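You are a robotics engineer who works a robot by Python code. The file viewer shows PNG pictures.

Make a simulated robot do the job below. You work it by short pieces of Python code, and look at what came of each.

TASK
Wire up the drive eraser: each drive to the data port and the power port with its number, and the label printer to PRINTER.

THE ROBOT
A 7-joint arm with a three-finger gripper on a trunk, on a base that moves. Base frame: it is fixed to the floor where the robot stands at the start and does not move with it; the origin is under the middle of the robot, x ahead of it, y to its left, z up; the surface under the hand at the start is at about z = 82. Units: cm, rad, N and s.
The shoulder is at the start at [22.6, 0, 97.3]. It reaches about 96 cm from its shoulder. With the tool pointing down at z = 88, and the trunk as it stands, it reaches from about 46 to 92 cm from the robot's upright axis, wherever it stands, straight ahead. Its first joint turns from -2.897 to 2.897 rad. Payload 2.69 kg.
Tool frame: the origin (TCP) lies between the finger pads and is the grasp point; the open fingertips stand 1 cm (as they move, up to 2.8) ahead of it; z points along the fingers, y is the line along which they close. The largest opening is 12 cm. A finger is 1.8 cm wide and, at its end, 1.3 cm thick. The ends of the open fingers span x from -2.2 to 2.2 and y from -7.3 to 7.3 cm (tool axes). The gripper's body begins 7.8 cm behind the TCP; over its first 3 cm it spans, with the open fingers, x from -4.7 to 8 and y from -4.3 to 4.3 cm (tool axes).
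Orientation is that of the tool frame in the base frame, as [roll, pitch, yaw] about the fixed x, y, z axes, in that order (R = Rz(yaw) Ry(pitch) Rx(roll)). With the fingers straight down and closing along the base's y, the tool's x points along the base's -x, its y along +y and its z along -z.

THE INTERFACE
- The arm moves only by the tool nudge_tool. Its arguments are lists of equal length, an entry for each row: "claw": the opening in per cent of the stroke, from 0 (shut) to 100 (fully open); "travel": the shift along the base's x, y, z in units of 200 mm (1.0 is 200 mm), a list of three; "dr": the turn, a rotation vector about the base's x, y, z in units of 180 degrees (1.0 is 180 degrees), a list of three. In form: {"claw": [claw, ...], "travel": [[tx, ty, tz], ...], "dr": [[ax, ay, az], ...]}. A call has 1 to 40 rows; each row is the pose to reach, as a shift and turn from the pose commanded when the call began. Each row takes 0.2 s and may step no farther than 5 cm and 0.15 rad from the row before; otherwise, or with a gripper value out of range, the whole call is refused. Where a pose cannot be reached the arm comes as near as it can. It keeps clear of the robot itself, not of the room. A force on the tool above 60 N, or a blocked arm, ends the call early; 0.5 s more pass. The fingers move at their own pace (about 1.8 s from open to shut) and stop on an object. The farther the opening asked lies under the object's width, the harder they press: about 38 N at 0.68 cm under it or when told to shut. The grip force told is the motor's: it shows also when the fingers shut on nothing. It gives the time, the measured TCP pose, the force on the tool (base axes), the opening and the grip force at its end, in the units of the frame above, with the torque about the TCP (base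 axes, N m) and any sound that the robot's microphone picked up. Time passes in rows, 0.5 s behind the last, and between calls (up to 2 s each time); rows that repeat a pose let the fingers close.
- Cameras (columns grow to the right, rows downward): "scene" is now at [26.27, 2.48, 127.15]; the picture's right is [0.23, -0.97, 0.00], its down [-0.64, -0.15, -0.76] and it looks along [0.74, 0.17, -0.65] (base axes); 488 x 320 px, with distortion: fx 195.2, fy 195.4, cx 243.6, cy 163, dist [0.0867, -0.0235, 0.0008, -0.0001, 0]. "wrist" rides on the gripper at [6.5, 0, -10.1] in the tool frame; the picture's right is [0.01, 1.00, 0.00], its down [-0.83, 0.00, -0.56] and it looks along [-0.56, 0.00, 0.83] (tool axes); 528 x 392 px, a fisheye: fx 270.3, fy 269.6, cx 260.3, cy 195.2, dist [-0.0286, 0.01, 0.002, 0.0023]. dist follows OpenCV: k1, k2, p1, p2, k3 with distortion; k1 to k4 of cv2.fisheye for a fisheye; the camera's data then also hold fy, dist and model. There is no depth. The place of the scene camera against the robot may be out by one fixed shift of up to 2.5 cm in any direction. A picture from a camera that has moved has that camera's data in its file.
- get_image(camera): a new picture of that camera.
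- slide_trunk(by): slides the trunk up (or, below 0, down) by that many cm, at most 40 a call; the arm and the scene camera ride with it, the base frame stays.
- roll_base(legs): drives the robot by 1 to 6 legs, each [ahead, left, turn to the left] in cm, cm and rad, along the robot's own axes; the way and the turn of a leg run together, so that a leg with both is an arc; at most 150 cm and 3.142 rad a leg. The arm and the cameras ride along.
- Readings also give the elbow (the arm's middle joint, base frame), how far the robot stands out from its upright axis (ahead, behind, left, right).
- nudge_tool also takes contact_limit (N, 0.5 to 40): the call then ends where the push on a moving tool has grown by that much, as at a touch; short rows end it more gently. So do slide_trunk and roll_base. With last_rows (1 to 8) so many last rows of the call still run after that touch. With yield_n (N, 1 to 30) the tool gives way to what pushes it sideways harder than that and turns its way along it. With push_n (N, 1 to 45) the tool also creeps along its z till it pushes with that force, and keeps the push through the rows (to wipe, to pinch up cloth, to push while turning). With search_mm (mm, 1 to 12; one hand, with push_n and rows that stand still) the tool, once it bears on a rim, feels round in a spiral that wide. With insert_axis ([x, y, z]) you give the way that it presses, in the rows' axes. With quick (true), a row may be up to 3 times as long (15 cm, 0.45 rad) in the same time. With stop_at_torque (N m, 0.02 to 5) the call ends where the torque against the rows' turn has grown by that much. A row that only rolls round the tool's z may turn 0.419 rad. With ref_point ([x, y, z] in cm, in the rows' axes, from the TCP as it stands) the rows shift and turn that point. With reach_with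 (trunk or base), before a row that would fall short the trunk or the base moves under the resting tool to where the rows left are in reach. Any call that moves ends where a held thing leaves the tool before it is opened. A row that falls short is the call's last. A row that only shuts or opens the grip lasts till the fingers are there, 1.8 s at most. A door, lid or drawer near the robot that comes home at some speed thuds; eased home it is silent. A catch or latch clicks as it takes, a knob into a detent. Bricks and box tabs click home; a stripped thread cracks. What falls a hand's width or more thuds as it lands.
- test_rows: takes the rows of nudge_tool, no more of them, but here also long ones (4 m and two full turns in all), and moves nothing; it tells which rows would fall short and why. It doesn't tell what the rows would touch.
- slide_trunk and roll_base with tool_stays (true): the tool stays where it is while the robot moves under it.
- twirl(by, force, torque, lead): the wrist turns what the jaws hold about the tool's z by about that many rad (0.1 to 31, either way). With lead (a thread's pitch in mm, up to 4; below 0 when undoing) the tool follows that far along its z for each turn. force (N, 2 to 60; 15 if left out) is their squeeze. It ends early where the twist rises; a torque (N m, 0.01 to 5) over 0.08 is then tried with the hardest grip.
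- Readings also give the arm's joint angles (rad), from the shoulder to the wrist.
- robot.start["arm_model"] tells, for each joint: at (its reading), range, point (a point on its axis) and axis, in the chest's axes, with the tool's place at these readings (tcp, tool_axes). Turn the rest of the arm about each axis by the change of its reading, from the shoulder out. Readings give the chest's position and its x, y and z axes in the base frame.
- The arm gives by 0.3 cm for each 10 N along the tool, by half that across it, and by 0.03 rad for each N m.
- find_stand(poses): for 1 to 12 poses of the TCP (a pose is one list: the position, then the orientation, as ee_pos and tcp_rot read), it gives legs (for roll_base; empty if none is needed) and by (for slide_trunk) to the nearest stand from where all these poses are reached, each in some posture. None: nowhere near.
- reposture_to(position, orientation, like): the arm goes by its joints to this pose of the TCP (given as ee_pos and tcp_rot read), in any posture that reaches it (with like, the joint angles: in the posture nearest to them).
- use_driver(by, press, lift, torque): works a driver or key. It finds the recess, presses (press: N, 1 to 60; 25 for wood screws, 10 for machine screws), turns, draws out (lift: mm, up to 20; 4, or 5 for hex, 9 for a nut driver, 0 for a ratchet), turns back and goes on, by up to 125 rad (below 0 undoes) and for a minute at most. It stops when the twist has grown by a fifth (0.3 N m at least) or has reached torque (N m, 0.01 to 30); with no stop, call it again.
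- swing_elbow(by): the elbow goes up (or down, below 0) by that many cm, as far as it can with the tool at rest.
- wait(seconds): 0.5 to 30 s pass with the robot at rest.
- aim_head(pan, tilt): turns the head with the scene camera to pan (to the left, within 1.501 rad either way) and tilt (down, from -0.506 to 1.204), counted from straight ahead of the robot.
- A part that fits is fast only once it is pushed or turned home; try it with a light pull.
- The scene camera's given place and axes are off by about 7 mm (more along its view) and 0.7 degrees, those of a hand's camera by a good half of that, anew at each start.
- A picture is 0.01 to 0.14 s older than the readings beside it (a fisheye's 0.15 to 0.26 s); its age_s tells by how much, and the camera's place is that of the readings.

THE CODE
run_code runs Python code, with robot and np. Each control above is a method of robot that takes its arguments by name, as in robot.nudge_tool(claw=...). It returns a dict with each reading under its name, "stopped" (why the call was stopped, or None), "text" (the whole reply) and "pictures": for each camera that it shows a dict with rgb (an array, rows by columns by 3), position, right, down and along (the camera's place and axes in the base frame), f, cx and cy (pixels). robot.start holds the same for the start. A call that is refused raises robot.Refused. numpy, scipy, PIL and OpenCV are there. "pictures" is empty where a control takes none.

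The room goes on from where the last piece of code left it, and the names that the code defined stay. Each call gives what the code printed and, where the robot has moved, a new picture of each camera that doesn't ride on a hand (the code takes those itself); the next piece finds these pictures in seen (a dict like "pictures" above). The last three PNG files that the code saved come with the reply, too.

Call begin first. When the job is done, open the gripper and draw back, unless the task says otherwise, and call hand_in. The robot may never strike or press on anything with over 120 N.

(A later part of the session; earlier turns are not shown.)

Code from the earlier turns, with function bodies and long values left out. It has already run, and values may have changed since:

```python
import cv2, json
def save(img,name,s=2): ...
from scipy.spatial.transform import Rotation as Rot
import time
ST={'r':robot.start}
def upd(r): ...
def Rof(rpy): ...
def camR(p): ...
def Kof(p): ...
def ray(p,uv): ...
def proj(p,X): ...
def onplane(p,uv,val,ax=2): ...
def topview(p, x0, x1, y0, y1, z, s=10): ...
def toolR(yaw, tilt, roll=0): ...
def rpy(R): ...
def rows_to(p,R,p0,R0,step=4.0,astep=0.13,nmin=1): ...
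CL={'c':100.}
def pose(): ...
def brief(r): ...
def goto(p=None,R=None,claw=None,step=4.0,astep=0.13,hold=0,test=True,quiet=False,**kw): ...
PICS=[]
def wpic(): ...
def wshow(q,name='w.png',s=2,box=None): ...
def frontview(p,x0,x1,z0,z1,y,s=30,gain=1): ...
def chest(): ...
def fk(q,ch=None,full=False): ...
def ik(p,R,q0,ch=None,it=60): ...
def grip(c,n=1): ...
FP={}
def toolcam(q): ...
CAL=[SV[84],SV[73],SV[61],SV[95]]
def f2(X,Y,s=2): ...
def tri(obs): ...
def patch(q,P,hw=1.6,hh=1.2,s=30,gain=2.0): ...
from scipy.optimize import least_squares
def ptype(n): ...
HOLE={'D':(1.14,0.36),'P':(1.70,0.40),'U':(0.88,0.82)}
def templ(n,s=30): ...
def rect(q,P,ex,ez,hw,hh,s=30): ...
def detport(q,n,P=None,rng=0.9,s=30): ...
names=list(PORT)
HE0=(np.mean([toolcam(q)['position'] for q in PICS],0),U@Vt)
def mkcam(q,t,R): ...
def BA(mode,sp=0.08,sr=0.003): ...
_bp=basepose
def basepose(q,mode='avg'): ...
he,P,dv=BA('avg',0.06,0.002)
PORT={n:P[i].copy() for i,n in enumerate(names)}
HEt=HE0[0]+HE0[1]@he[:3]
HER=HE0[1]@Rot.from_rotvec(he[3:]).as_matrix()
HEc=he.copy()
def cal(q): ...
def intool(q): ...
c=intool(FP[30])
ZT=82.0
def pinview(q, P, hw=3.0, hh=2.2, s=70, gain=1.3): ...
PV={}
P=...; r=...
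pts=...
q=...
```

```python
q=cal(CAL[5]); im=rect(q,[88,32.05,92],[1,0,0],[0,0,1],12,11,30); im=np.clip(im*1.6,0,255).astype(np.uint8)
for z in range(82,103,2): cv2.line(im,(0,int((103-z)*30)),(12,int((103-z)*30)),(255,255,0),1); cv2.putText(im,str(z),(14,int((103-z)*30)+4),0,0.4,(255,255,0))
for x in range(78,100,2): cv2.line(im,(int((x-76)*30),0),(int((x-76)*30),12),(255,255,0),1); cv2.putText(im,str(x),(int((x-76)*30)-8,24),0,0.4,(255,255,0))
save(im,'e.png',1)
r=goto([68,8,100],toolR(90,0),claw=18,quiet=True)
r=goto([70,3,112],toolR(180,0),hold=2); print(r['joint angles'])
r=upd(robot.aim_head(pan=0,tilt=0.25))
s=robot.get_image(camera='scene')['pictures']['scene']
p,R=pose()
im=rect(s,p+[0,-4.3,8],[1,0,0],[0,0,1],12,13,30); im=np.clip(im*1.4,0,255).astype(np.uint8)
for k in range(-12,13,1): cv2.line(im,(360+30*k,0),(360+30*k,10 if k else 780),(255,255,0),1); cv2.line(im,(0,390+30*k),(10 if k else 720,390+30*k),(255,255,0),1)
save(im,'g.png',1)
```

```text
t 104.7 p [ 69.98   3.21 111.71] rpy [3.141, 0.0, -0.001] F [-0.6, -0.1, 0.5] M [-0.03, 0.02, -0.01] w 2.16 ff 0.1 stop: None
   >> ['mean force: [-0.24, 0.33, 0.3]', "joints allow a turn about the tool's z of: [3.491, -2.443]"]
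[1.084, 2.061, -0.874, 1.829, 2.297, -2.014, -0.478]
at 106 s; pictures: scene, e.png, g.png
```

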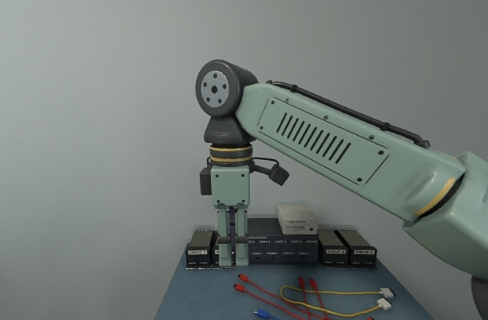

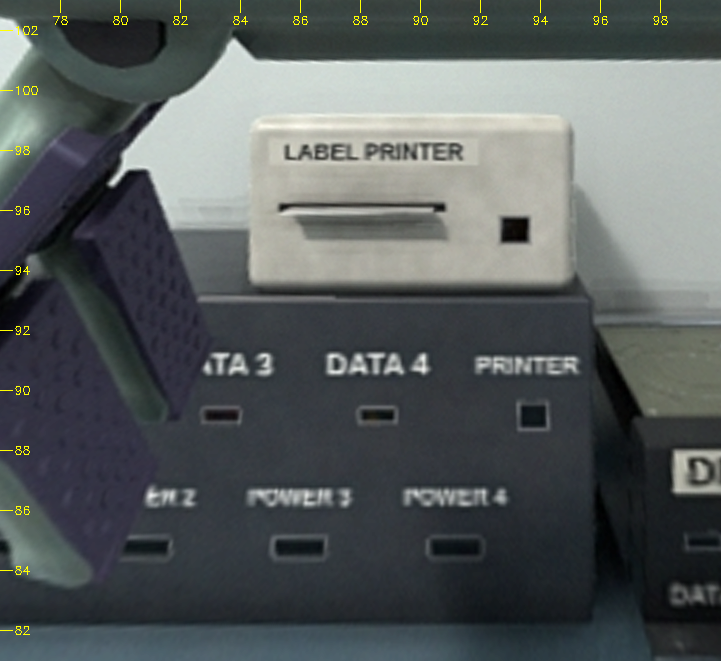

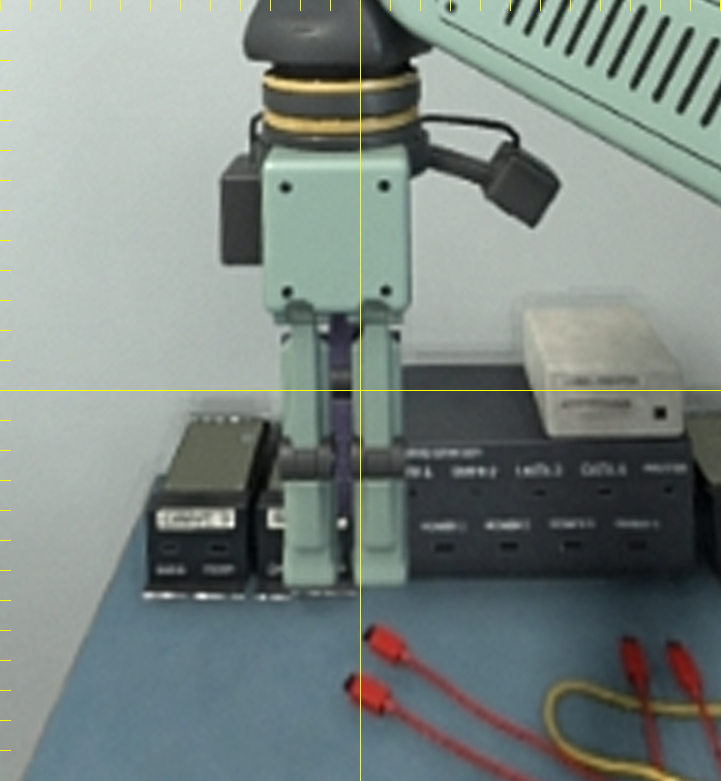

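```python
from scipy.optimize import minimize
from scipy.spatial import ConvexHull
from scipy.ndimage import map_coordinates, gaussian_filter
DIM={'r':dict(L=2.35,W=1.36,H=0.8,nl=0.7,nw=1.0,nh=0.32),'w':dict(L=2.2,W=2.2,H=0.8,nl=0.76,nw=1.6,nh=0.36),'b':dict(L=2.6,W=1.2,H=1.1,nl=0.9,nw=0.78,nh=0.7)}
def plugR(yaw,pitch=0,roll=0): return Rot.from_euler('ZYX',[yaw,-pitch,roll],degrees=True).as_matrix()  # x fwd,y left,z up; pitch>0 nose up
def boxc(x0,x1,w,h): return np.array([[x,y,z] for x in(x0,x1) for y in(-w/2,w/2) for z in(-h/2,h/2)])
EDG=[(i,j) for i in range(8) for j in range(i+1,8) if bin(i^j).count('1')==1]
def feat(q,k):
    im=q['rgb'].astype(float)+4; r,g,b=im[...,0],im[...,1],im[...,2]
    if k=='r': f=np.clip((r-g)/60,-.2,1.6)
    elif k=='b': f=np.clip((b-r-15)/50,0,1.6)
    else: f=np.clip(im.min(2)/80,0,2.5)
    return gaussian_filter(f,0.5)
def sil(q,k,o,Rp,d=None):
    d=d or DIM[k]; C=boxc(-d['L'],0,d['W'],d['H']); uv=proj(q,o+C@Rp.T); h=ConvexHull(uv).vertices
    P=[];N=[];Lc=[]
    for a,b in zip(h,np.roll(h,-1)):
        e=uv[b]-uv[a]; ln=np.linalg.norm(e); n=np.array([e[1],-e[0]])/ln
        ts=np.linspace(.12,.88,10); loc=C[a]+ts[:,None]*(C[b]-C[a])
        P.append(proj(q,o+loc@Rp.T)); N.append(np.tile(n*1,(10,1))); Lc.append(np.c_[loc,np.full(10,ln/10)])
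    return np.vstack(P),np.vstack(N),np.vstack(Lc)
def samp(f,P): return map_coordinates(f,[P[:,1],P[:,0]],order=1,mode='nearest')
def escore(q,f,k,o,Rp,dd=1.0,d=None):
    P,N,Lc=sil(q,k,o,Rp,d); w=Lc[:,3]*~((Lc[:,0]<-DIM[k]['L']+.3)&(abs(Lc[:,1])<0.33))
    return ((samp(f,P-dd*N)-samp(f,P+dd*N))*w).sum()/w.sum()
def drawplug(q,k,o,Rp,hw=2.8,hh=2.8,s=80,gain=1.4,C0=None):
    d=DIM[k]; C0=o-Rp[:,0]*0.9 if C0 is None else C0
    dv=C0-q['position']; dv/=np.linalg.norm(dv); ex=-q['right']-(-q['right']@dv)*dv; ex/=np.linalg.norm(ex); ez=np.cross(ex,dv)
    im=np.clip(rect(q,C0,ex,ez,hw,hh,s)*gain,0,255).astype(np.uint8)
    def to(X):
        v=X-q['position']; v=v*((C0-q['position'])@dv/(v@dv))[:,None]+q['position']-C0
        return np.stack([int(hw*s)+v@ex*s,int(hh*s)-v@ez*s],1)
    raw=im.copy()
    for C,col in((boxc(-d['L'],0,d['W'],d['H']),(0,255,0)),(boxc(0,d['nl'],d['nw'],d['nh']),(0,255,255))):
        u=(to(o+C@Rp.T)*16).astype(int)
        for a,b in EDG: cv2.line(im,tuple(map(int,u[a])),tuple(map(int,u[b])),col,1,cv2.LINE_AA,4)
    return np.hstack([raw,im])
def fit_table(q,k,xy,yaw,rng=0.9,yr=15,z=None):
    f=feat(q,k); z=ZT+DIM[k]['H']/2 if z is None else z
    fb=gaussian_filter(f,1.2)
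    best=sorted([(-escore(q,fb,k,np.array([xy[0]+a,xy[1]+b,z]),plugR(yaw+c),2.5),a,b,c) for a in np.arange(-rng,rng+.01,.3) for b in np.arange(-rng,rng+.01,.3) for c in np.arange(-yr,yr+1,7.5)])[:3]
    out=[]
    for _,a,b,c in best:
        x=np.array([xy[0]+a,xy[1]+b,(yaw+c)/30])
        for ff,dd in((fb,2.5),(f,1.0)):
            s=minimize(lambda x:-escore(q,ff,k,np.array([x[0],x[1],z]),plugR(x[2]*30),dd),x,method='Nelder-Mead',options=dict(initial_simplex=np.vstack([x,x+np.eye(3)*.1]),xatol=2e-3,fatol=1e-4)); x=s.x
        out.append((s.fun,x))
    sc,x=min(out,key=lambda t:t[0])
    return np.array([x[0],x[1],z]),x[2]*30,-sc
def wpc(): return cal(wpic())
def tcp_for(o,yaw,tilt,sfront=2.38,clear=0.06):
    # TCP pose that puts the plug body's front face (centre o) sfront ahead of the fingertip centre
    R=toolR(yaw,tilt); t=np.radians(tilt); f=np.array([np.cos(np.radians(yaw)),np.sin(np.radians(yaw)),0])
    tip=np.array([o[0],o[1],ZT+clear+2.2*np.sin(t)])-f*sfront
    return tip-R[:,2]*2.78,R
r=upd(robot.aim_head(pan=-0.2,tilt=0.8))
o=np.array([69.6,27.0,82.4]); yaw=148
p,R=tcp_for(o,yaw,4)
r=goto(p+[0,-4,14],R,claw=45,quiet=True)
r=goto(p+[0,0,3],R,hold=3); print(r['joint angles'],r['elbow'])
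q=wpc(); t0=time.time(); o,yaw,sc=fit_table(q,'r',o,yaw); print(o,yaw,sc,time.time()-t0)
save(drawplug(q,'r',o,plugR(yaw)),'p.png',1); wshow(q,s=1.5)
```

```text
t 110.4 p [71.68 25.74 88.24] rpy [-3.14, 0.068, -0.554] F [0.8, -0.6, -0.2] M [0.0, 0.02, 0.0] w 5.35 ff 0.1 stop: None
   >> ['mean force: [-0.12, 0.82, -0.21]', "joints allow a turn about the tool's z of: [3.316, -2.618]"]
[0.829, 1.817, -1.492, 1.538, 1.831, -1.588, -0.288] [94.45, -4.16, 107.87]
[69.99 27.02 82.4 ] 145.4938043684017 0.4807870545428041 1.2095088958740234
at 110 s; pictures: scene, p.png, w.png
```

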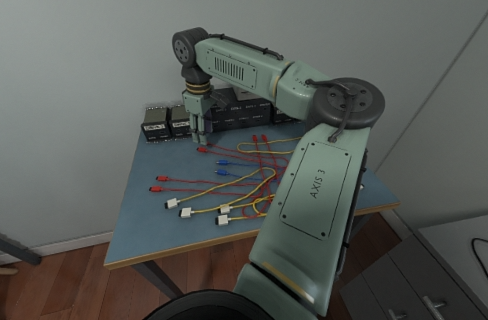

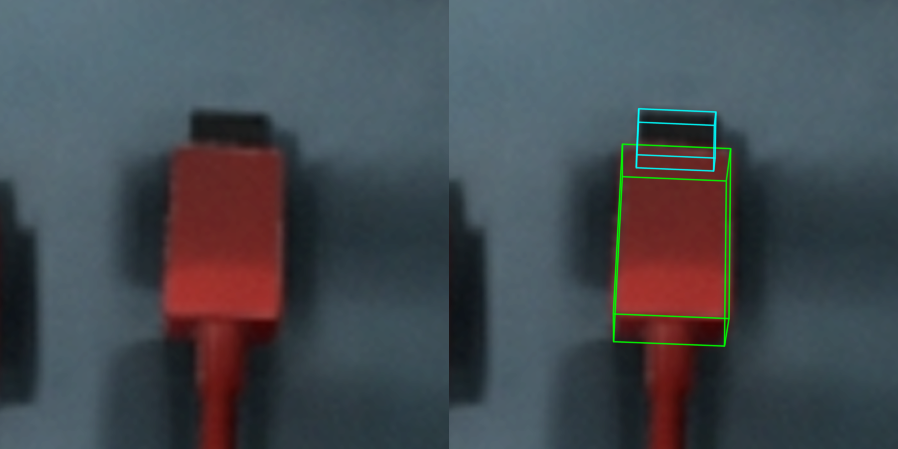

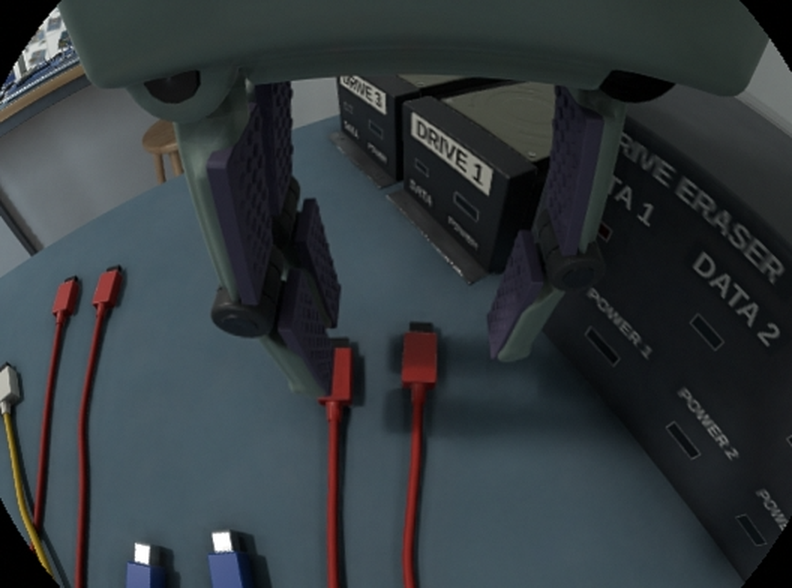

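```python
DIM['r'].update(W=1.4,L=2.3)
def rel(dp=(0,0,0),dR=None,claw=None,step=4.0,astep=0.13,hold=0,quiet=True,**kw):
    if claw is not None: CL['c']=float(claw)
    tr,dr=rows_to(np.array(dp,float),np.eye(3) if dR is None else dR,np.zeros(3),np.eye(3),step,astep)
    tr+=[tr[-1]]*hold; dr+=[dr[-1]]*hold
    r=upd(robot.nudge_tool(claw=[CL['c']]*len(tr),travel=tr,dr=dr,**kw))
    if not quiet or (r['stopped'] and 'contact_limit' not in kw): brief(r)
    return r
def servo(q,p,R,**kw): return rel(np.array(p)-q['tcp'],R@q['Rt'].T,**kw)
def wcl(w): return w/12*100
G={}
def hover(k,o,yaw,tilt,gap=0.8,h=1.3,sfront=2.38,show=True):
    # from about 3 cm above: narrow the hand, come to h above the grasp, refit, correct
    q=wpc(); o,yaw,sc=fit_table(q,k,o,yaw,rng=0.6,yr=7.5)
    p,R=tcp_for(o,yaw,tilt,sfront)
    servo(q,p+[0,0,h],R,claw=wcl(DIM[k]['W']+gap+0.6),hold=3)
    q=wpc(); o,yaw,sc=fit_table(q,k,o,yaw,rng=0.3,yr=0)
    p,R=tcp_for(o,yaw,tilt,sfront); print('fit',o,round(yaw,1),round(sc,2),'corr',p+[0,0,h]-q['tcp'])
    servo(q,p+[0,0,h],R,claw=wcl(DIM[k]['W']+gap),hold=2)
    G.update(k=k,o=o,yaw=yaw,tilt=tilt,p=p,R=R,h=h,sfront=sfront)
    if show: save(drawplug(q,k,o,plugR(yaw)),'p.png',1)
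def down():
    h=G['h']; rel([0,0,-(h-0.35)],step=0.3,contact_limit=3); r=ST['r']
    if r['stopped']: brief(r); print('EARLY contact, z above target',r['ee_pos'][2]-G['p'][2]); return False
    r=rel([0,0,-0.9],step=0.06,contact_limit=2.0); print('touch z-target',round(r['ee_pos'][2]-G['p'][2],2),r['force'],bool(r['stopped']))
    rel([0,0,0.05],hold=1); return True
hover('r',o,yaw,4); down()
q=wpc(); o2,y2,sc=fit_table(q,'r',G['o'],G['yaw'],rng=0.3,yr=0); print(o2,y2,sc,q['tcp'],G['p'])
wshow(q,s=3,box=(160,60,370,260))
```

```text
fit [70.15 26.92 82.4 ] 146.1 0.37 corr [ 0.05 -0.01 -0.06]
touch z-target 0.02 [-0.2, -0.1, -0.6] True
[70.03 26.87 82.4 ] 145.57316102682066 0.3763461295494185 [72.34 25.54 84.96] [72.29 25.49 84.99]
at 116 s; pictures: scene, p.png, w.png
```

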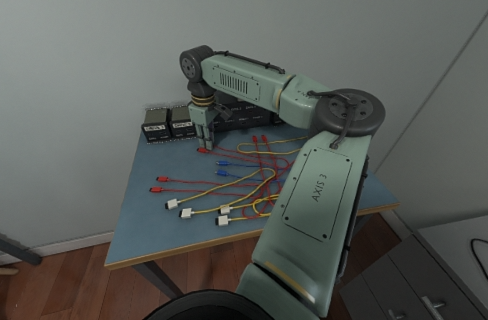

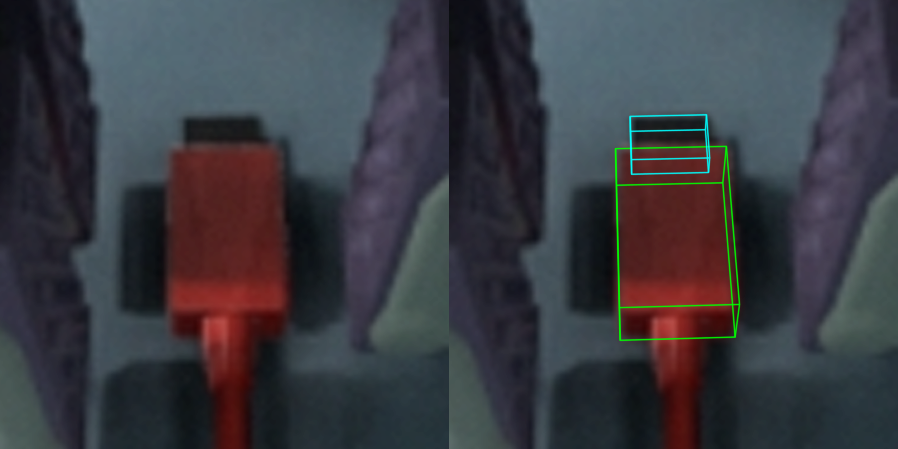

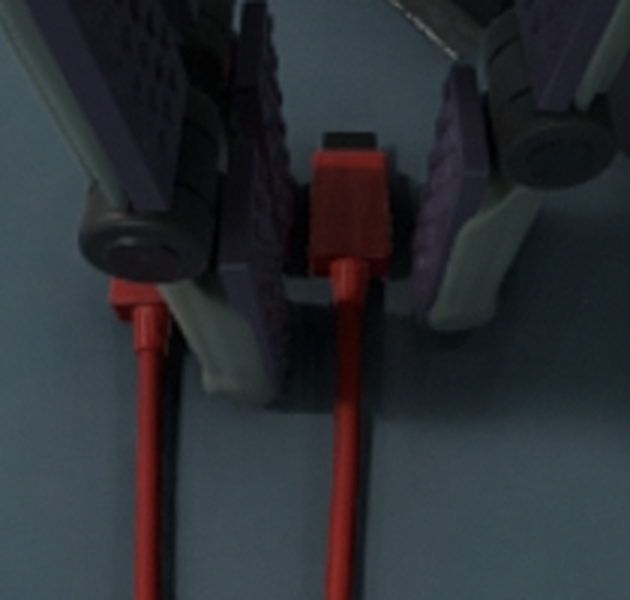

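```python
def inhand(q,k,o0,R0,prior=(0.3,0.15,0.05,5,3,2)):
    # plug pose in the tool frame, starting from (o0,R0) in the tool frame
    c=intool(q); f=feat(q,k); fb=gaussian_filter(f,1.0); pr=np.array(prior,float)
    def P(x):
        x=x*pr; Rn=R0@plugR(x[3],x[4],x[5]); piv=np.array([-1.7,0,0])
        return o0+R0@(piv+x[:3])-Rn@piv,Rn
    x=np.zeros(6); s0=abs(escore(c,f,k,o0,R0,2.0))+.05
    for ff,dd in((fb,2.0),(f,1.0)):
        s=minimize(lambda x:-escore(c,ff,k,*P(x),dd)/s0+0.01*(x**2).sum(),x,method='Powell',options=dict(xtol=1e-2,ftol=1e-4)); x=s.x
    o,R=P(x); return o,R,x*pr,escore(c,f,k,o,R,1.0)
G['oT']=q['Rt'].T@(o2-q['tcp']); G['RT']=q['Rt'].T@plugR(y2); print(G['oT'])
r=grip(wcl(1.4-0.55),3); brief(r)
q1=wpc(); oT,RT,x,sc=inhand(q1,'r',G['oT'],G['RT']); print(oT,x,sc)
a=drawplug(intool(q1),'r',oT,RT)
r=rel([0,0,2],step=0.5,hold=2,quiet=False)
q2=wpc(); oT,RT,x,sc=inhand(q2,'r',G['oT'],G['RT']); print(oT,x,sc)
save(np.vstack([a,drawplug(intool(q2),'r',oT,RT)]),'p.png',1)
wshow(q2,s=3,box=(160,60,370,260))
```

```text
[-2.48  0.17  2.74]
t 116.8 p [72.4  25.6  85.01] rpy [-3.141, 0.07, -0.588] F [0.0, 0.2, 0.0] M [-0.02, -0.02, 0.04] w 1.4 ff 23.2 stop: None
   >> ['mean force: [0.1, 0.0, 0.01]', "joints allow a turn about the tool's z of: [3.316, -2.618]"]
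[-2.5   0.14  2.79] [ 0.03 -0.03 -0.01  0.09 -1.23  0.07] 0.3484044013268361
t 118.2 p [72.29 25.54 87.06] rpy [-3.141, 0.068, -0.588] F [0.5, 0.9, -0.8] M [-0.02, 0.02, 0.02] w 1.4 ff 22.6 stop: None
   >> ['mean force: [-0.19, -0.43, -0.24]', "joints allow a turn about the tool's z of: [3.316, -2.618]"]
[-2.5   0.14  2.79] [ 0.03 -0.03 -0.01  0.02 -1.27 -0.21] 0.36860058575863824
at 118 s; pictures: scene, p.png, w.png
```

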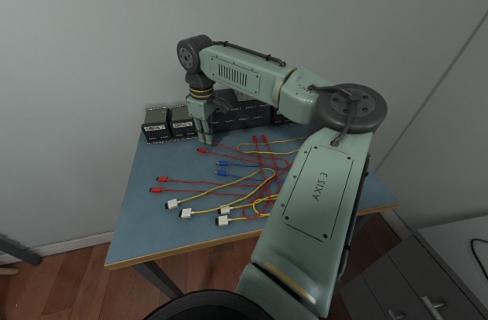

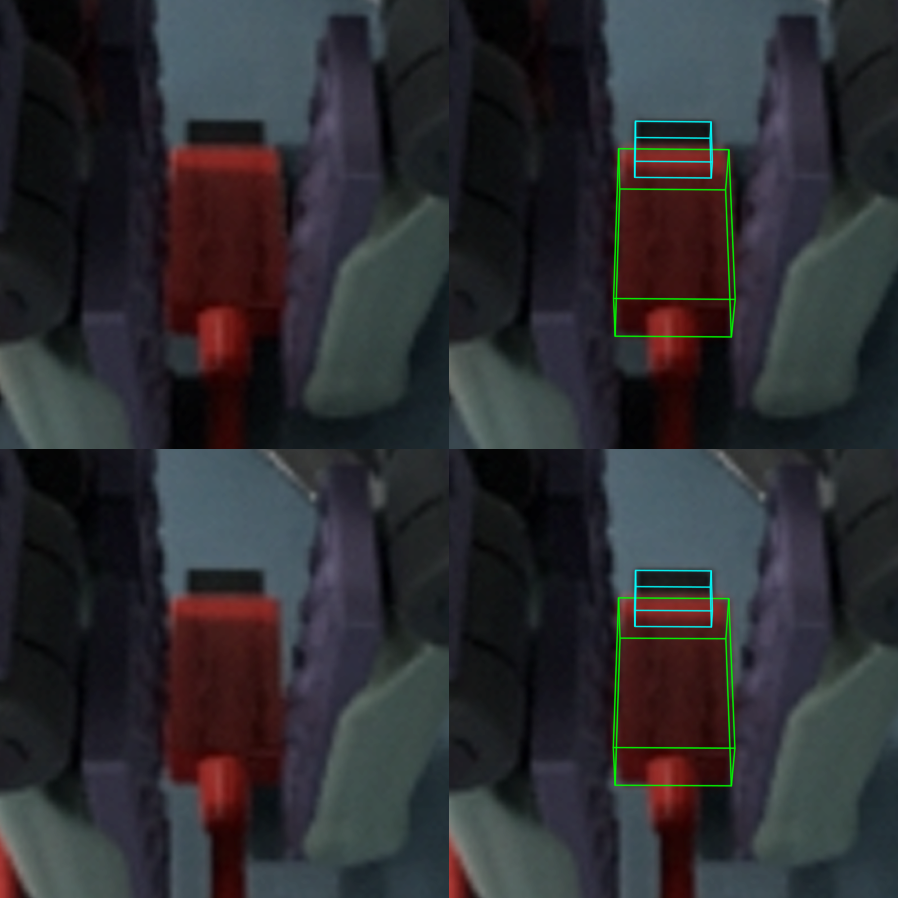

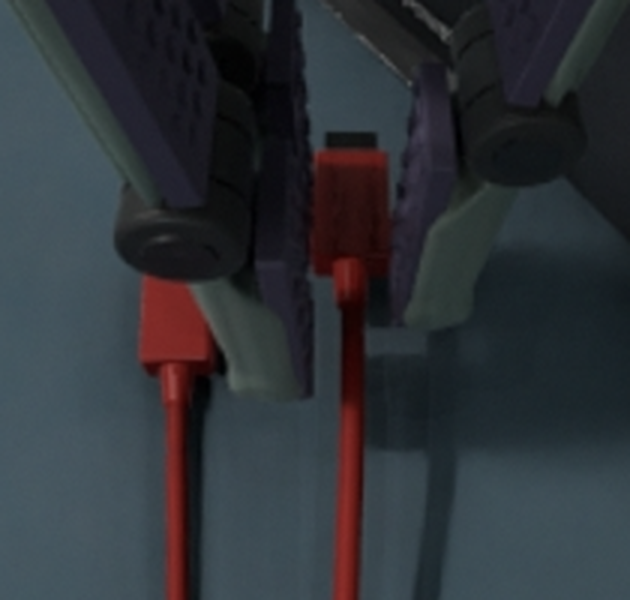

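```python
HEt=HEt-np.array([0,0.14,0]); HEc[:3]=HE0[1].T@(HEt-HE0[0])
r=rel([0,0,-1.95],step=0.4,hold=1,quiet=False)
r=grip(wcl(2.2),2)
r=rel([0,0,3.5],step=1.5)
def approach(k,o,yaw,tilt,via=None,h=3.2,w=None):
    p,R=tcp_for(o,yaw,tilt); w=w or DIM[k]['W']+2.4
    if via is not None:
        p0,R0=pose(); z=max(p[2]+via,p0[2])
        if p0[2]<z-0.5: goto([p0[0],p0[1],z],quiet=True)
        goto([p[0],p[1],z],R,claw=wcl(w),quiet=True)
    r=goto(p+[0,0,h],R,claw=wcl(w),hold=3,quiet=True); print('q',r['joint angles'],'elbow',r['elbow'])
    q=wpc(); o,yaw,sc=fit_table(q,k,o,yaw); print('fit',o,round(yaw,1),round(sc,2))
    save(drawplug(q,k,o,plugR(yaw),s=60),'p0.png',1); G.update(k=k,o=o,yaw=yaw,tilt=tilt)
    return o,yaw
o,yaw=approach('r',[68.7,23.5,82.4],151,4)
hover('r',o,yaw,4)
```

```text
t 119.6 p [72.36 25.56 84.98] rpy [-3.141, 0.068, -0.588] F [0.0, -1.2, -0.8] M [0.01, -0.01, -0.04] w 1.4 ff 23.4 stop: None
   >> ["joints allow a turn about the tool's z of: [3.316, -2.618]"]
q [0.89, 1.819, -1.463, 1.672, 1.848, -1.585, -0.26] elbow [95.82, -5.66, 108.2]
fit [68.9  23.62 82.4 ] 149.9 0.45
fit [68.9 23.6 82.4] 150.5 0.41 corr [ 0.14 -0.09  0.1 ]
at 124 s; pictures: scene, p0.png, p.png
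```

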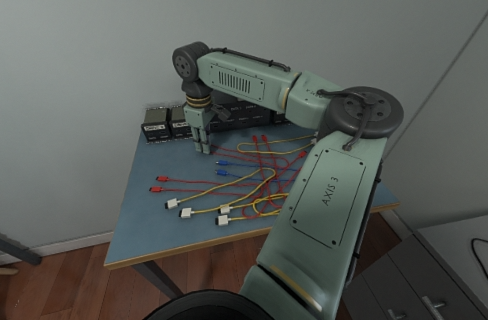

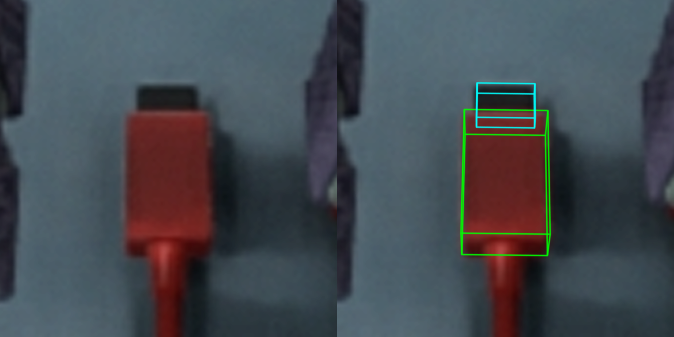

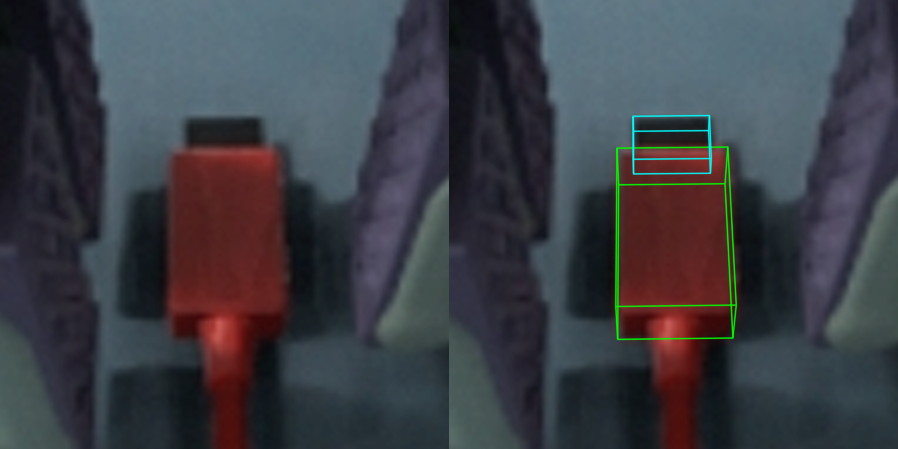

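```python
def take(under=0.6,lift=2.0):
    k=G['k']
    if not down(): return False
    q=wpc(); dz=G['p'][2]-q['tcp'][2]; q['position']=q['position']+[0,0,dz]; q['tcp']=q['tcp']+[0,0,dz]
    o,yaw,sc=fit_table(q,k,G['o'],G['yaw'],rng=0.3,yr=0)
    p,R=tcp_for(o,yaw,G['tilt'],G['sfront']); d=p-q['tcp']; d[2]=0
    oT=q['Rt'].T@(o-q['tcp']); RT=q['Rt'].T@plugR(yaw)
    if np.linalg.norm(d)>0.07:
        rel(d,hold=1); oT=q['Rt'].T@(o-q['tcp']-d)
    print('last corr',d,'oT',oT)
    oT[1]=0; RT=toolR(0,G['tilt']).T@plugR(0)
    G['oT0'],G['RT0']=oT,RT
    r=grip(wcl(DIM[k]['W']-under),3)
    r=rel([0,0,lift],step=0.5,hold=2); print('w',r['gripper_width'],'ff',r['finger_force'],'F',r['force'])
    return chk()
def chk(name='p.png'):
    k=G['k']; q=wpc(); oT,RT,x,sc=inhand(q,k,G['oT0'],G['RT0']); print('in hand',oT,'dev',x,'score',round(sc,2))
    G['oT'],G['RT']=oT,RT
    save(drawplug(intool(q),k,oT,RT,s=70),name,1); return True
def locate(q,target=None,minsc=0.72,verbose=True):
    obs=[]
    for n in PORT:
        if n in DONE or np.linalg.norm(PORT[n]-q['position'])>24: continue
        X,sc=detport(q,n,rng=0.55)
        if sc>(0.55 if n==target else minsc): obs.append((n,proj(q,X)[0],sc,X-PORT[n]))
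    R=camR(q); t=q['position']
    def cam(x): return mkcam(q,t+x[:3],Rot.from_rotvec(x[3:]).as_matrix()@R)
    if not obs: print('no ports seen'); return q,[]
    P=np.array([PORT[o[0]] for o in obs]); U=np.array([o[1] for o in obs]); w=np.array([1/0.2 if o[0]==target else 1/0.4 for o in obs])[:,None]
    s=least_squares(lambda x:np.r_[((proj(cam(x),P)-U)*w).ravel(),x[:3]/0.12,x[3:]/0.003],np.zeros(6),loss='soft_l1',f_scale=2)
    c=cam(s.x); c['Rt']=camR(c)@HER.T; c['tcp']=c['position']-c['Rt']@HEt
    if verbose: print('ports',[(o[0],round(float(o[2]),2)) for o in obs],'shift',c['tcp']-q['tcp'],'res px',np.abs(proj(c,P)-U).max().round(2))
    return c,[o[0] for o in obs]
DONE=[]
def ins_pose(n,gap,pitch=0.0):
    # tool pose with the plug's nose tip gap in front of port n
    k=G['k']; Rp=plugR(90,pitch); RT=G['RT0']
    yawdev=np.degrees(np.arctan2(*(G['RT0'].T@G['RT'])[[1,0],0]))
    RT=RT@plugR(yawdev*0.7)
    R=Rp@RT.T
    tipT=G['oT']+G['RT'][:,0]*DIM[k]['nl']
    return PORT[n]+[0,-gap,0]-R@tipT,R
def drawport(q,n,name='v.png'):
    k=G['k']; o=q['tcp']+q['Rt']@G['oT']; Rp=q['Rt']@G['RT']; s=70; hw,hh=3.2,3.2
    im=drawplug(q,k,o,Rp,hw,hh,s,gain=1.9,C0=o+Rp[:,0]*0.3)
    C0=o+Rp[:,0]*0.3; dv=C0-q['position']; dv/=np.linalg.norm(dv); ex=-q['right']-(-q['right']@dv)*dv; ex/=np.linalg.norm(ex); ez=np.cross(ex,dv)
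    w,h=HOLE[ptype(n)]; X=PORT[n]+np.array([[-w/2,0,-h/2],[w/2,0,-h/2],[w/2,0,h/2],[-w/2,0,h/2]])
    v=X-q['position']; v=v*((C0-q['position'])@dv/(v@dv))[:,None]+q['position']-C0
    u=np.stack([int(hw*s)+v@ex*s+im.shape[1]//2,int(hh*s)-v@ez*s],1)
    cv2.polylines(im,[(u*16).astype(np.int32)],True,(255,0,255),1,cv2.LINE_AA,4); save(im,name,1)
def align(n,gap,pitch=0.0,newgap=None):
    q=wpc(); G['oT'],G['RT'],x,sc=inhand(q,G['k'],G['oT0'],G['RT0']); c,seenp=locate(q,n)
    p,R=ins_pose(n,gap,pitch); err=p-c['tcp']
    print('in-hand dev',x,round(sc,2),'| corr',err,'rot',Rot.from_matrix(R@c['Rt'].T).as_rotvec(degrees=True))
    drawport(c,n); G['c']=c
    if newgap is not None: p,R=ins_pose(n,newgap,pitch)
    servo(c,p,R,step=0.5,hold=2); return err
take()
p,R=ins_pose('d1D',3.0); goto(p+[0,-1,0],R,step=1.5,astep=0.08,quiet=True)
p,R=ins_pose('d1D',1.2); goto(p,R,step=1.0,hold=3)
align('d1D',1.2); align('d1D',1.2); wshow(PICS[-1],s=1.5)
```

```text
touch z-target -0.08 [-0.1, 0.5, 0.1] True
last corr [-0.08  0.08  0.  ] oT [-2.39  0.03  2.75]
w 1.36 ff 23.5 F [1.5, -0.4, 0.4]
in hand [-2.52  0.01  2.81] dev [ 0.13  0.02 -0.01 -0.36 -1.12 -0.19] score 0.41
t 135.5 p [62.48 27.42 87.68] rpy [-3.138, 0.068, -1.566] F [0.0, 0.4, -0.3] M [0.0, 0.0, -0.01] w 1.36 ff 23.8 stop: None
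   >> ['mean force: [0.2, 0.18, -0.22]', "joints allow a turn about the tool's z of: [2.269, -3.84]"]
ports [('d3D', 0.87), ('d1D', 0.74), ('D1', 0.94), ('D2', 0.86), ('P1', 0.85)] shift [-0.14 -0.   -0.02] res px 0.12
in-hand dev [ 0.12  0.01 -0.02 -0.42 -0.83 -0.14] 0.28 | corr [ 0.09 -0.01  0.  ] rot [0.12 0.13 0.06]
ports [('d3D', 0.86), ('d1D', 0.73), ('D1', 0.96), ('D2', 0.89), ('P1', 0.85)] shift [-0.17 -0.04  0.04] res px 0.19
in-hand dev [ 0.11  0.01 -0.01 -0.45 -0.86 -0.1 ] 0.29 | corr [ 0.01  0.01 -0.01] rot [-0.08 -0.35 -0.36]
at 137 s; pictures: scene, p.png, v.png, w.png
```

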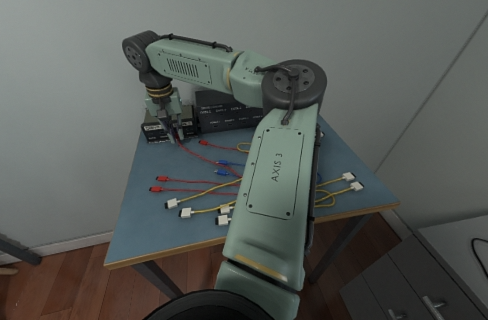

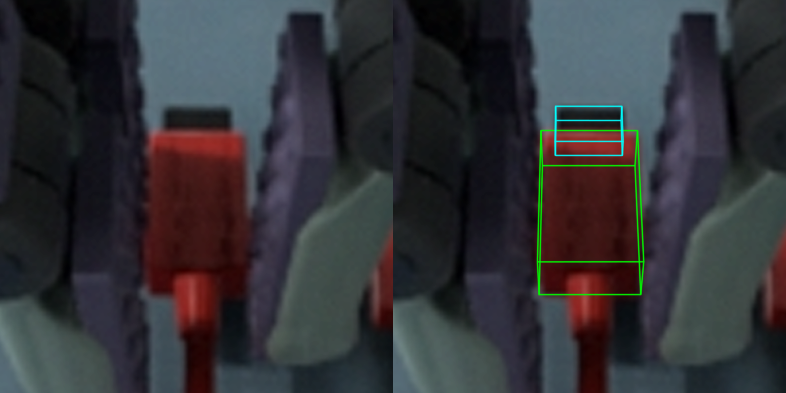

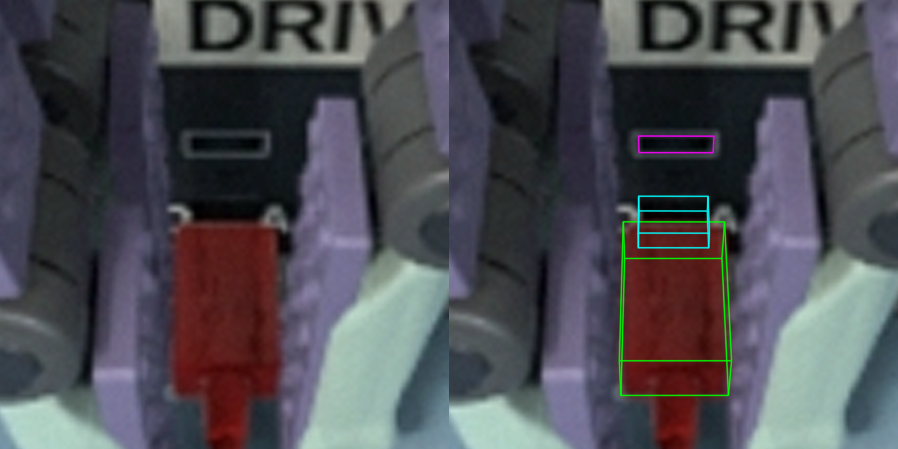

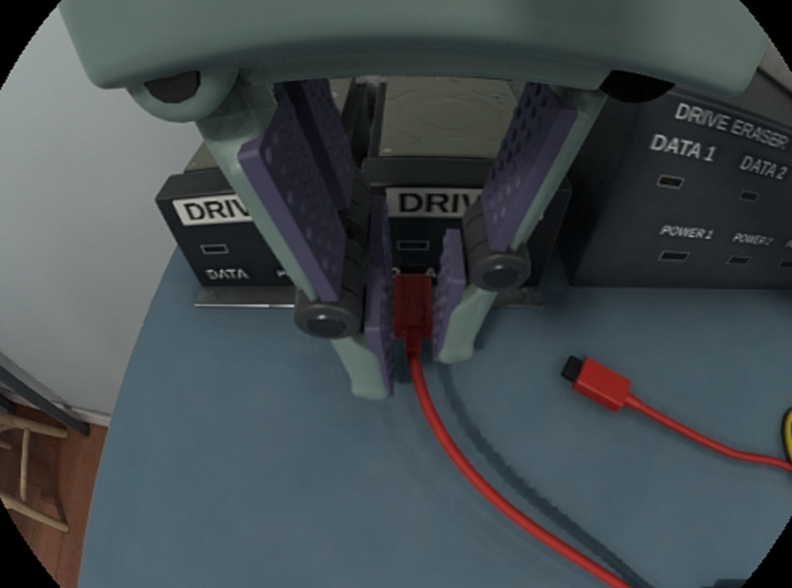

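```python
def depth(n,show=True):
    q=wpc(); G['oT'],G['RT'],x,sc=inhand(q,G['k'],G['oT0'],G['RT0']); c,_=locate(q,None,verbose=False)
    o=c['tcp']+c['Rt']@G['oT']; print('body front - port',o-PORT[n],'in-hand dev',x)
    if show: drawport(c,n)
    return o-PORT[n]
r=rel([0,0.9,0],step=0.3,contact_limit=3); print(r['stopped'])
r=rel([0,1.1,0],step=0.06,contact_limit=4,quiet=False)
r=upd(robot.wait(seconds=0.5)); brief(r)
depth('d1D')
```

```text
None
t 141.3 p [62.49 28.8  87.59] rpy [-3.14, 0.065, -1.566] F [-1.0, -0.9, 0.5] M [-0.03, 0.03, 0.07] w 1.36 ff 23.7 stop: stopped in row 14: the force on the tool changed by as much as was asked; the commanded pose now lies on the row's line, as far along as the tool got
   >> ["joints allow a turn about the tool's z of: [2.269, -3.84]", "stopped in row 14: the force on the tool changed by as much as was asked; the commanded pose now lies on the row's line, as far along as the tool got"]
t 142.1 p [62.49 28.8  87.59] rpy [-3.14, 0.065, -1.566] F [-0.5, -0.9, -1.4] M [0.01, 0.0, 0.05] w 1.36 ff 23.6 stop: None
   >> ['mean force: [-0.4, -0.87, -0.52]']
body front - port [-0.02 -0.53 -0.05] in-hand dev [ 0.12  0.01 -0.01 -0.42 -0.92 -0.12]
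at 142 s; pictures: scene, v.png
```

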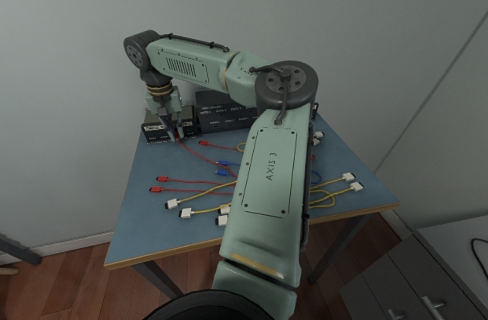

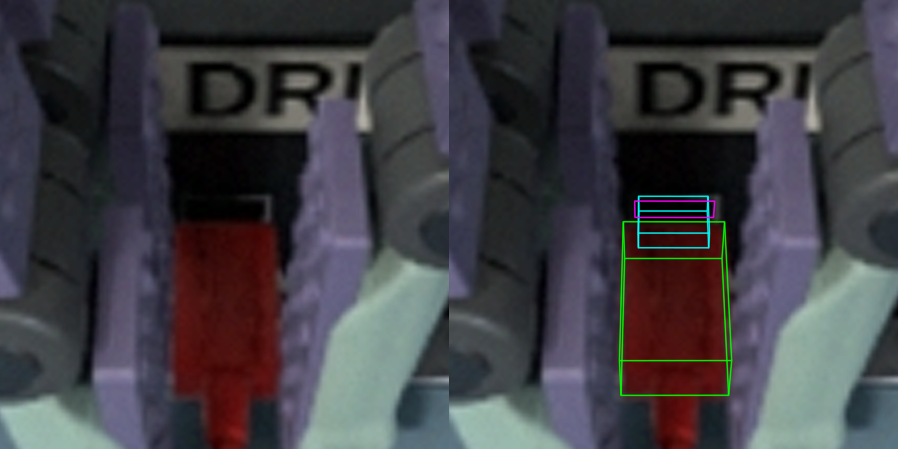

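```python
r=rel([0,0.8,0],step=0.05,contact_limit=10,quiet=False)
r=upd(robot.wait(seconds=0.5)); brief(r)
depth('d1D')
```

```text
t 145.2 p [62.43 29.   87.57] rpy [-3.137, 0.063, -1.563] F [-1.0, -0.8, -0.3] M [-0.05, 0.0, 0.06] w 1.36 ff 23.5 stop: stopped in row 13: the force on the tool changed by as much as was asked; the commanded pose now lies on the row's line, as far along as the tool got
   >> ["joints allow a turn about the tool's z of: [2.269, -3.84]", "stopped in row 13: the force on the tool changed by as much as was asked; the commanded pose now lies on the row's line, as far along as the tool got"]
t 145.7 p [62.4  28.98 87.56] rpy [-3.138, 0.067, -1.571] F [-2.0, -4.3, -0.4] M [-0.1, -0.01, 0.02] w 1.36 ff 23.9 stop: None
   >> ['mean force: [-0.83, -2.59, -1.13]']
body front - port [-0.03 -0.33 -0.02] in-hand dev [ 0.09  0.01 -0.   -0.89 -0.09 -0.01]
at 146 s; pictures: scene, v.png
```

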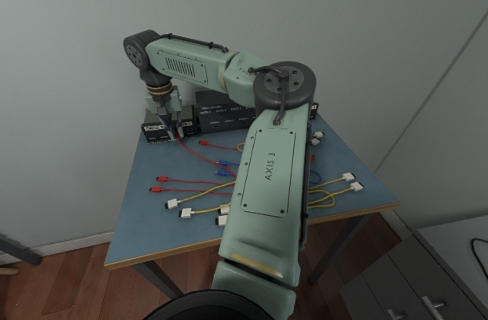

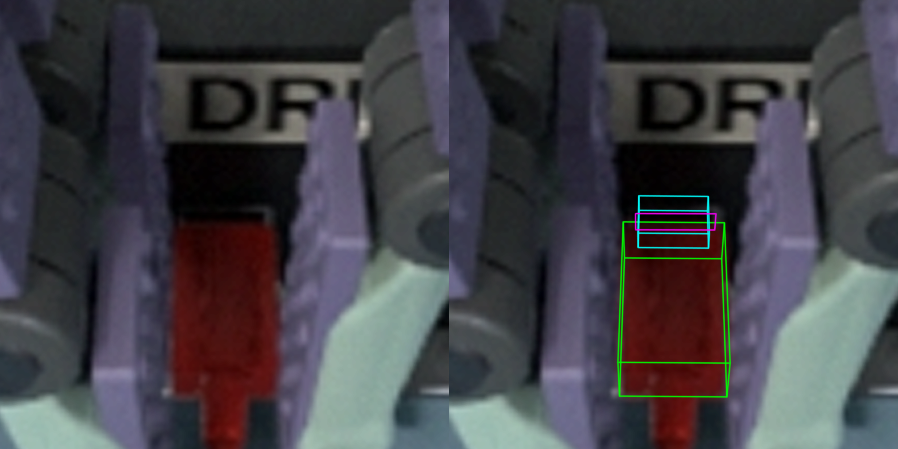

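```python
r=grip(wcl(0.35),2); brief(r)
r=rel([0,1.0,0],step=0.05,contact_limit=18,quiet=False)
r=upd(robot.wait(seconds=0.5)); brief(r)
depth('d1D')
```

```text
t 146.2 p [62.4  28.98 87.56] rpy [-3.135, 0.066, -1.571] F [0.1, -3.9, -1.1] M [-0.07, 0.02, 0.05] w 1.36 ff 23.9 stop: None
   >> ['mean force: [-0.78, -3.5, -0.62]', "joints allow a turn about the tool's z of: [2.269, -3.84]"]
t 150.4 p [62.43 29.48 87.55] rpy [-3.136, 0.054, -1.566] F [2.1, -18.1, 1.2] M [-0.41, -0.06, -0.01] w 1.36 ff 24.1 stop: None
   >> ["joints allow a turn about the tool's z of: [2.269, -3.665]", 'heard: snap']
t 150.9 p [62.43 29.48 87.55] rpy [-3.136, 0.054, -1.566] F [2.7, -18.3, 1.7] M [-0.44, -0.04, 0.03] w 1.36 ff 23.1 stop: None
   >> ['mean force: [2.17, -18.61, 0.93]']
body front - port [ 0.01  0.01 -0.04] in-hand dev [ 0.05  0.01 -0.01 -1.33 -1.19 -0.25]
at 151 s; pictures: scene, v.png
```

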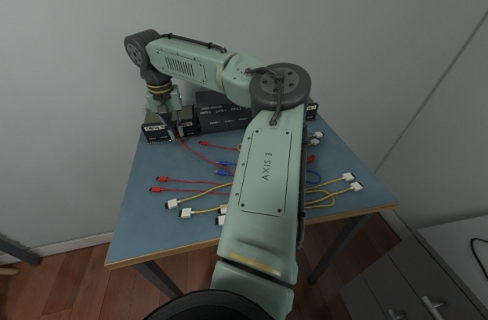

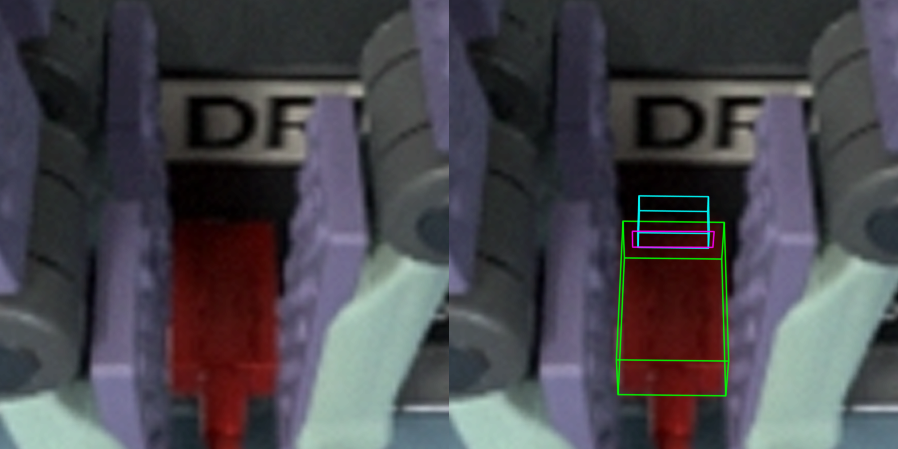

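```python
def mf():
    r=upd(robot.wait(seconds=0.5)); return np.array(r['mean force'])
def relax(tol=1.0,n=4):
    for i in range(n):
        F=mf()
        if np.linalg.norm(F)<tol: break
        rel(F*np.array([0.012,0.02,0.025]),hold=1)
    return F
print(relax(1.5))
for i in range(3):
    rel([0,-0.06,0],hold=1); F=mf(); print(F,ST['r']['ee_pos'])
    if F[1]>2.5: break
depth('d1D',False)
print(relax(1.0))
r=grip(wcl(2.1),2); brief(r)
r=rel([0,-0.3,0.0]); r=rel([0,-0.3,3],step=0.7,contact_limit=6,quiet=False)
r=rel([0,-2,3],claw=50,hold=3)
q=wpc(); wshow(q,s=2)
```

```text
[-0.31 -3.52 -0.63]
[-2.54  0.25 -0.26] [62.46, 29.43, 87.5]
[-2.49  3.36 -0.38] [62.62, 29.28, 87.57]
body front - port [ 0.01  0.   -0.06] in-hand dev [ 0.05  0.01 -0.01 -1.13 -1.25 -0.17]
[-0.86  0.36  0.29]
t 161.2 p [62.61 29.28 87.57] rpy [-3.139, 0.074, -1.569] F [-1.3, 0.4, -0.8] M [0.01, -0.04, -0.03] w 2.09 ff 0.0 stop: None
   >> ['mean force: [-0.43, -0.06, 0.07]', "joints allow a turn about the tool's z of: [2.269, -3.84]"]
t 163.3 p [62.57 28.79 90.58] rpy [-3.141, 0.074, -1.569] F [-0.5, 0.5, 0.2] M [-0.06, -0.06, 0.01] w 2.09 ff 0.0 stop: None
   >> ["joints allow a turn about the tool's z of: [2.269, -3.84]"]
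at 164 s; pictures: scene, w.png
```

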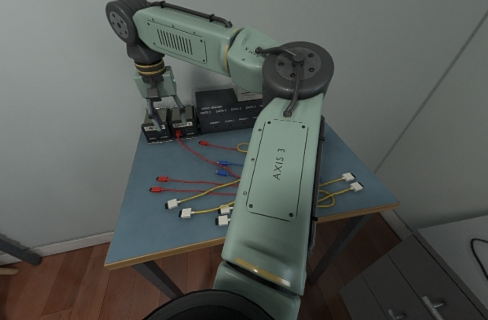

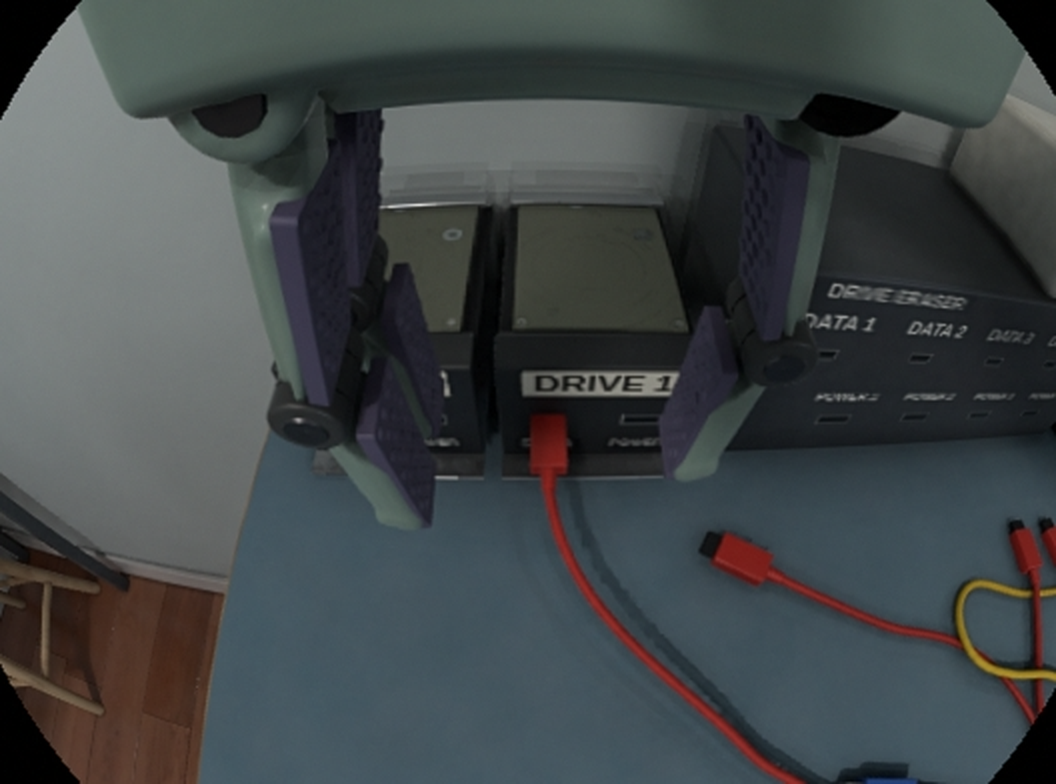

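```python
DONE.append('d1D')
def overview(xs=(84,),name='o.png',y=9,z=104,s=14):
    p0,R0=pose()
    if p0[2]<z-3: goto([p0[0],min(p0[1],24),z-2],quiet=True)
    out=[]
    for x in xs:
        goto([x,y,z],toolR(90,0),claw=100,hold=3,quiet=True)
        if ST['r']['gripper_width']<11.5: grip(100,2)
        q=wpc(); out.append(q)
    X0,X1,Y0,Y1=47,123,-10,35
    acc=0; wsum=0
    for q in out:
        m=np.ones(q['rgb'].shape[:2],np.float32); m[FMASK>0]=1e-3
        qq=dict(q); im=topview(q,X0,X1,Y0,Y1,82.3,s).astype(float)
        qq['rgb']=m; w=np.clip(topview(qq,X0,X1,Y0,Y1,82.3,s),1e-4,1)
        xx=X0+np.arange(im.shape[1])/s; w=w*np.exp(-np.abs(xx-q['position'][0])/0.25/10)[None,:]**2+1e-30
        out_w=w if isinstance(wsum,int) else np.maximum(wsum,w)
        acc=im if isinstance(wsum,int) else np.where((w>wsum)[...,None],im,acc); wsum=out_w
    im=np.clip(acc*1.35,0,255).astype(np.uint8)
    for x in range(50,123,5):
        cv2.line(im,((x-X0)*s,im.shape[0]-8),((x-X0)*s,im.shape[0]),(255,255,255),1); cv2.putText(im,str(x),((x-X0)*s-10,im.shape[0]-11),0,0.4,(255,255,255))
        for yy in range(-5,35,5): cv2.circle(im,((x-X0)*s,(Y1-yy)*s),1,(255,255,255),-1)
    for yy in range(-5,35,5): cv2.putText(im,str(yy),(2,(Y1-yy)*s+4),0,0.4,(255,255,255))
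    save(im,name,1); G['ov']=out
FMASK=np.zeros((392,528),np.uint8)
for poly in ([(70,0),(1030,0),(1000,135),(920,135),(985,310),(930,350),(850,450),(800,455),(775,390),(855,250),(820,130),(330,120),(280,170),(275,220),(335,340),(310,440),(300,505),(235,500),(150,405),(85,370),(160,125),(115,120)],):
    cv2.fillPoly(FMASK,[np.array([f2(*p) for p in poly]).astype(np.int32)],1)
FMASK[:]=0
for poly in ([(70,0),(1030,0),(1000,135),(115,125)],[(160,110),(320,100),(280,170),(275,215),(335,340),(310,440),(300,505),(235,500),(150,405),(85,370)],[(800,100),(920,110),(985,310),(930,350),(850,450),(800,455),(775,390),(855,250)]):
    cv2.fillPoly(FMASK,[np.array([f2(*p) for p in poly]).astype(np.int32)],1)
FMASK=cv2.dilate(FMASK,np.ones((5,5),np.uint8))
overview((68,84,98))
```

```text
at 170 s; pictures: scene, o.png
```

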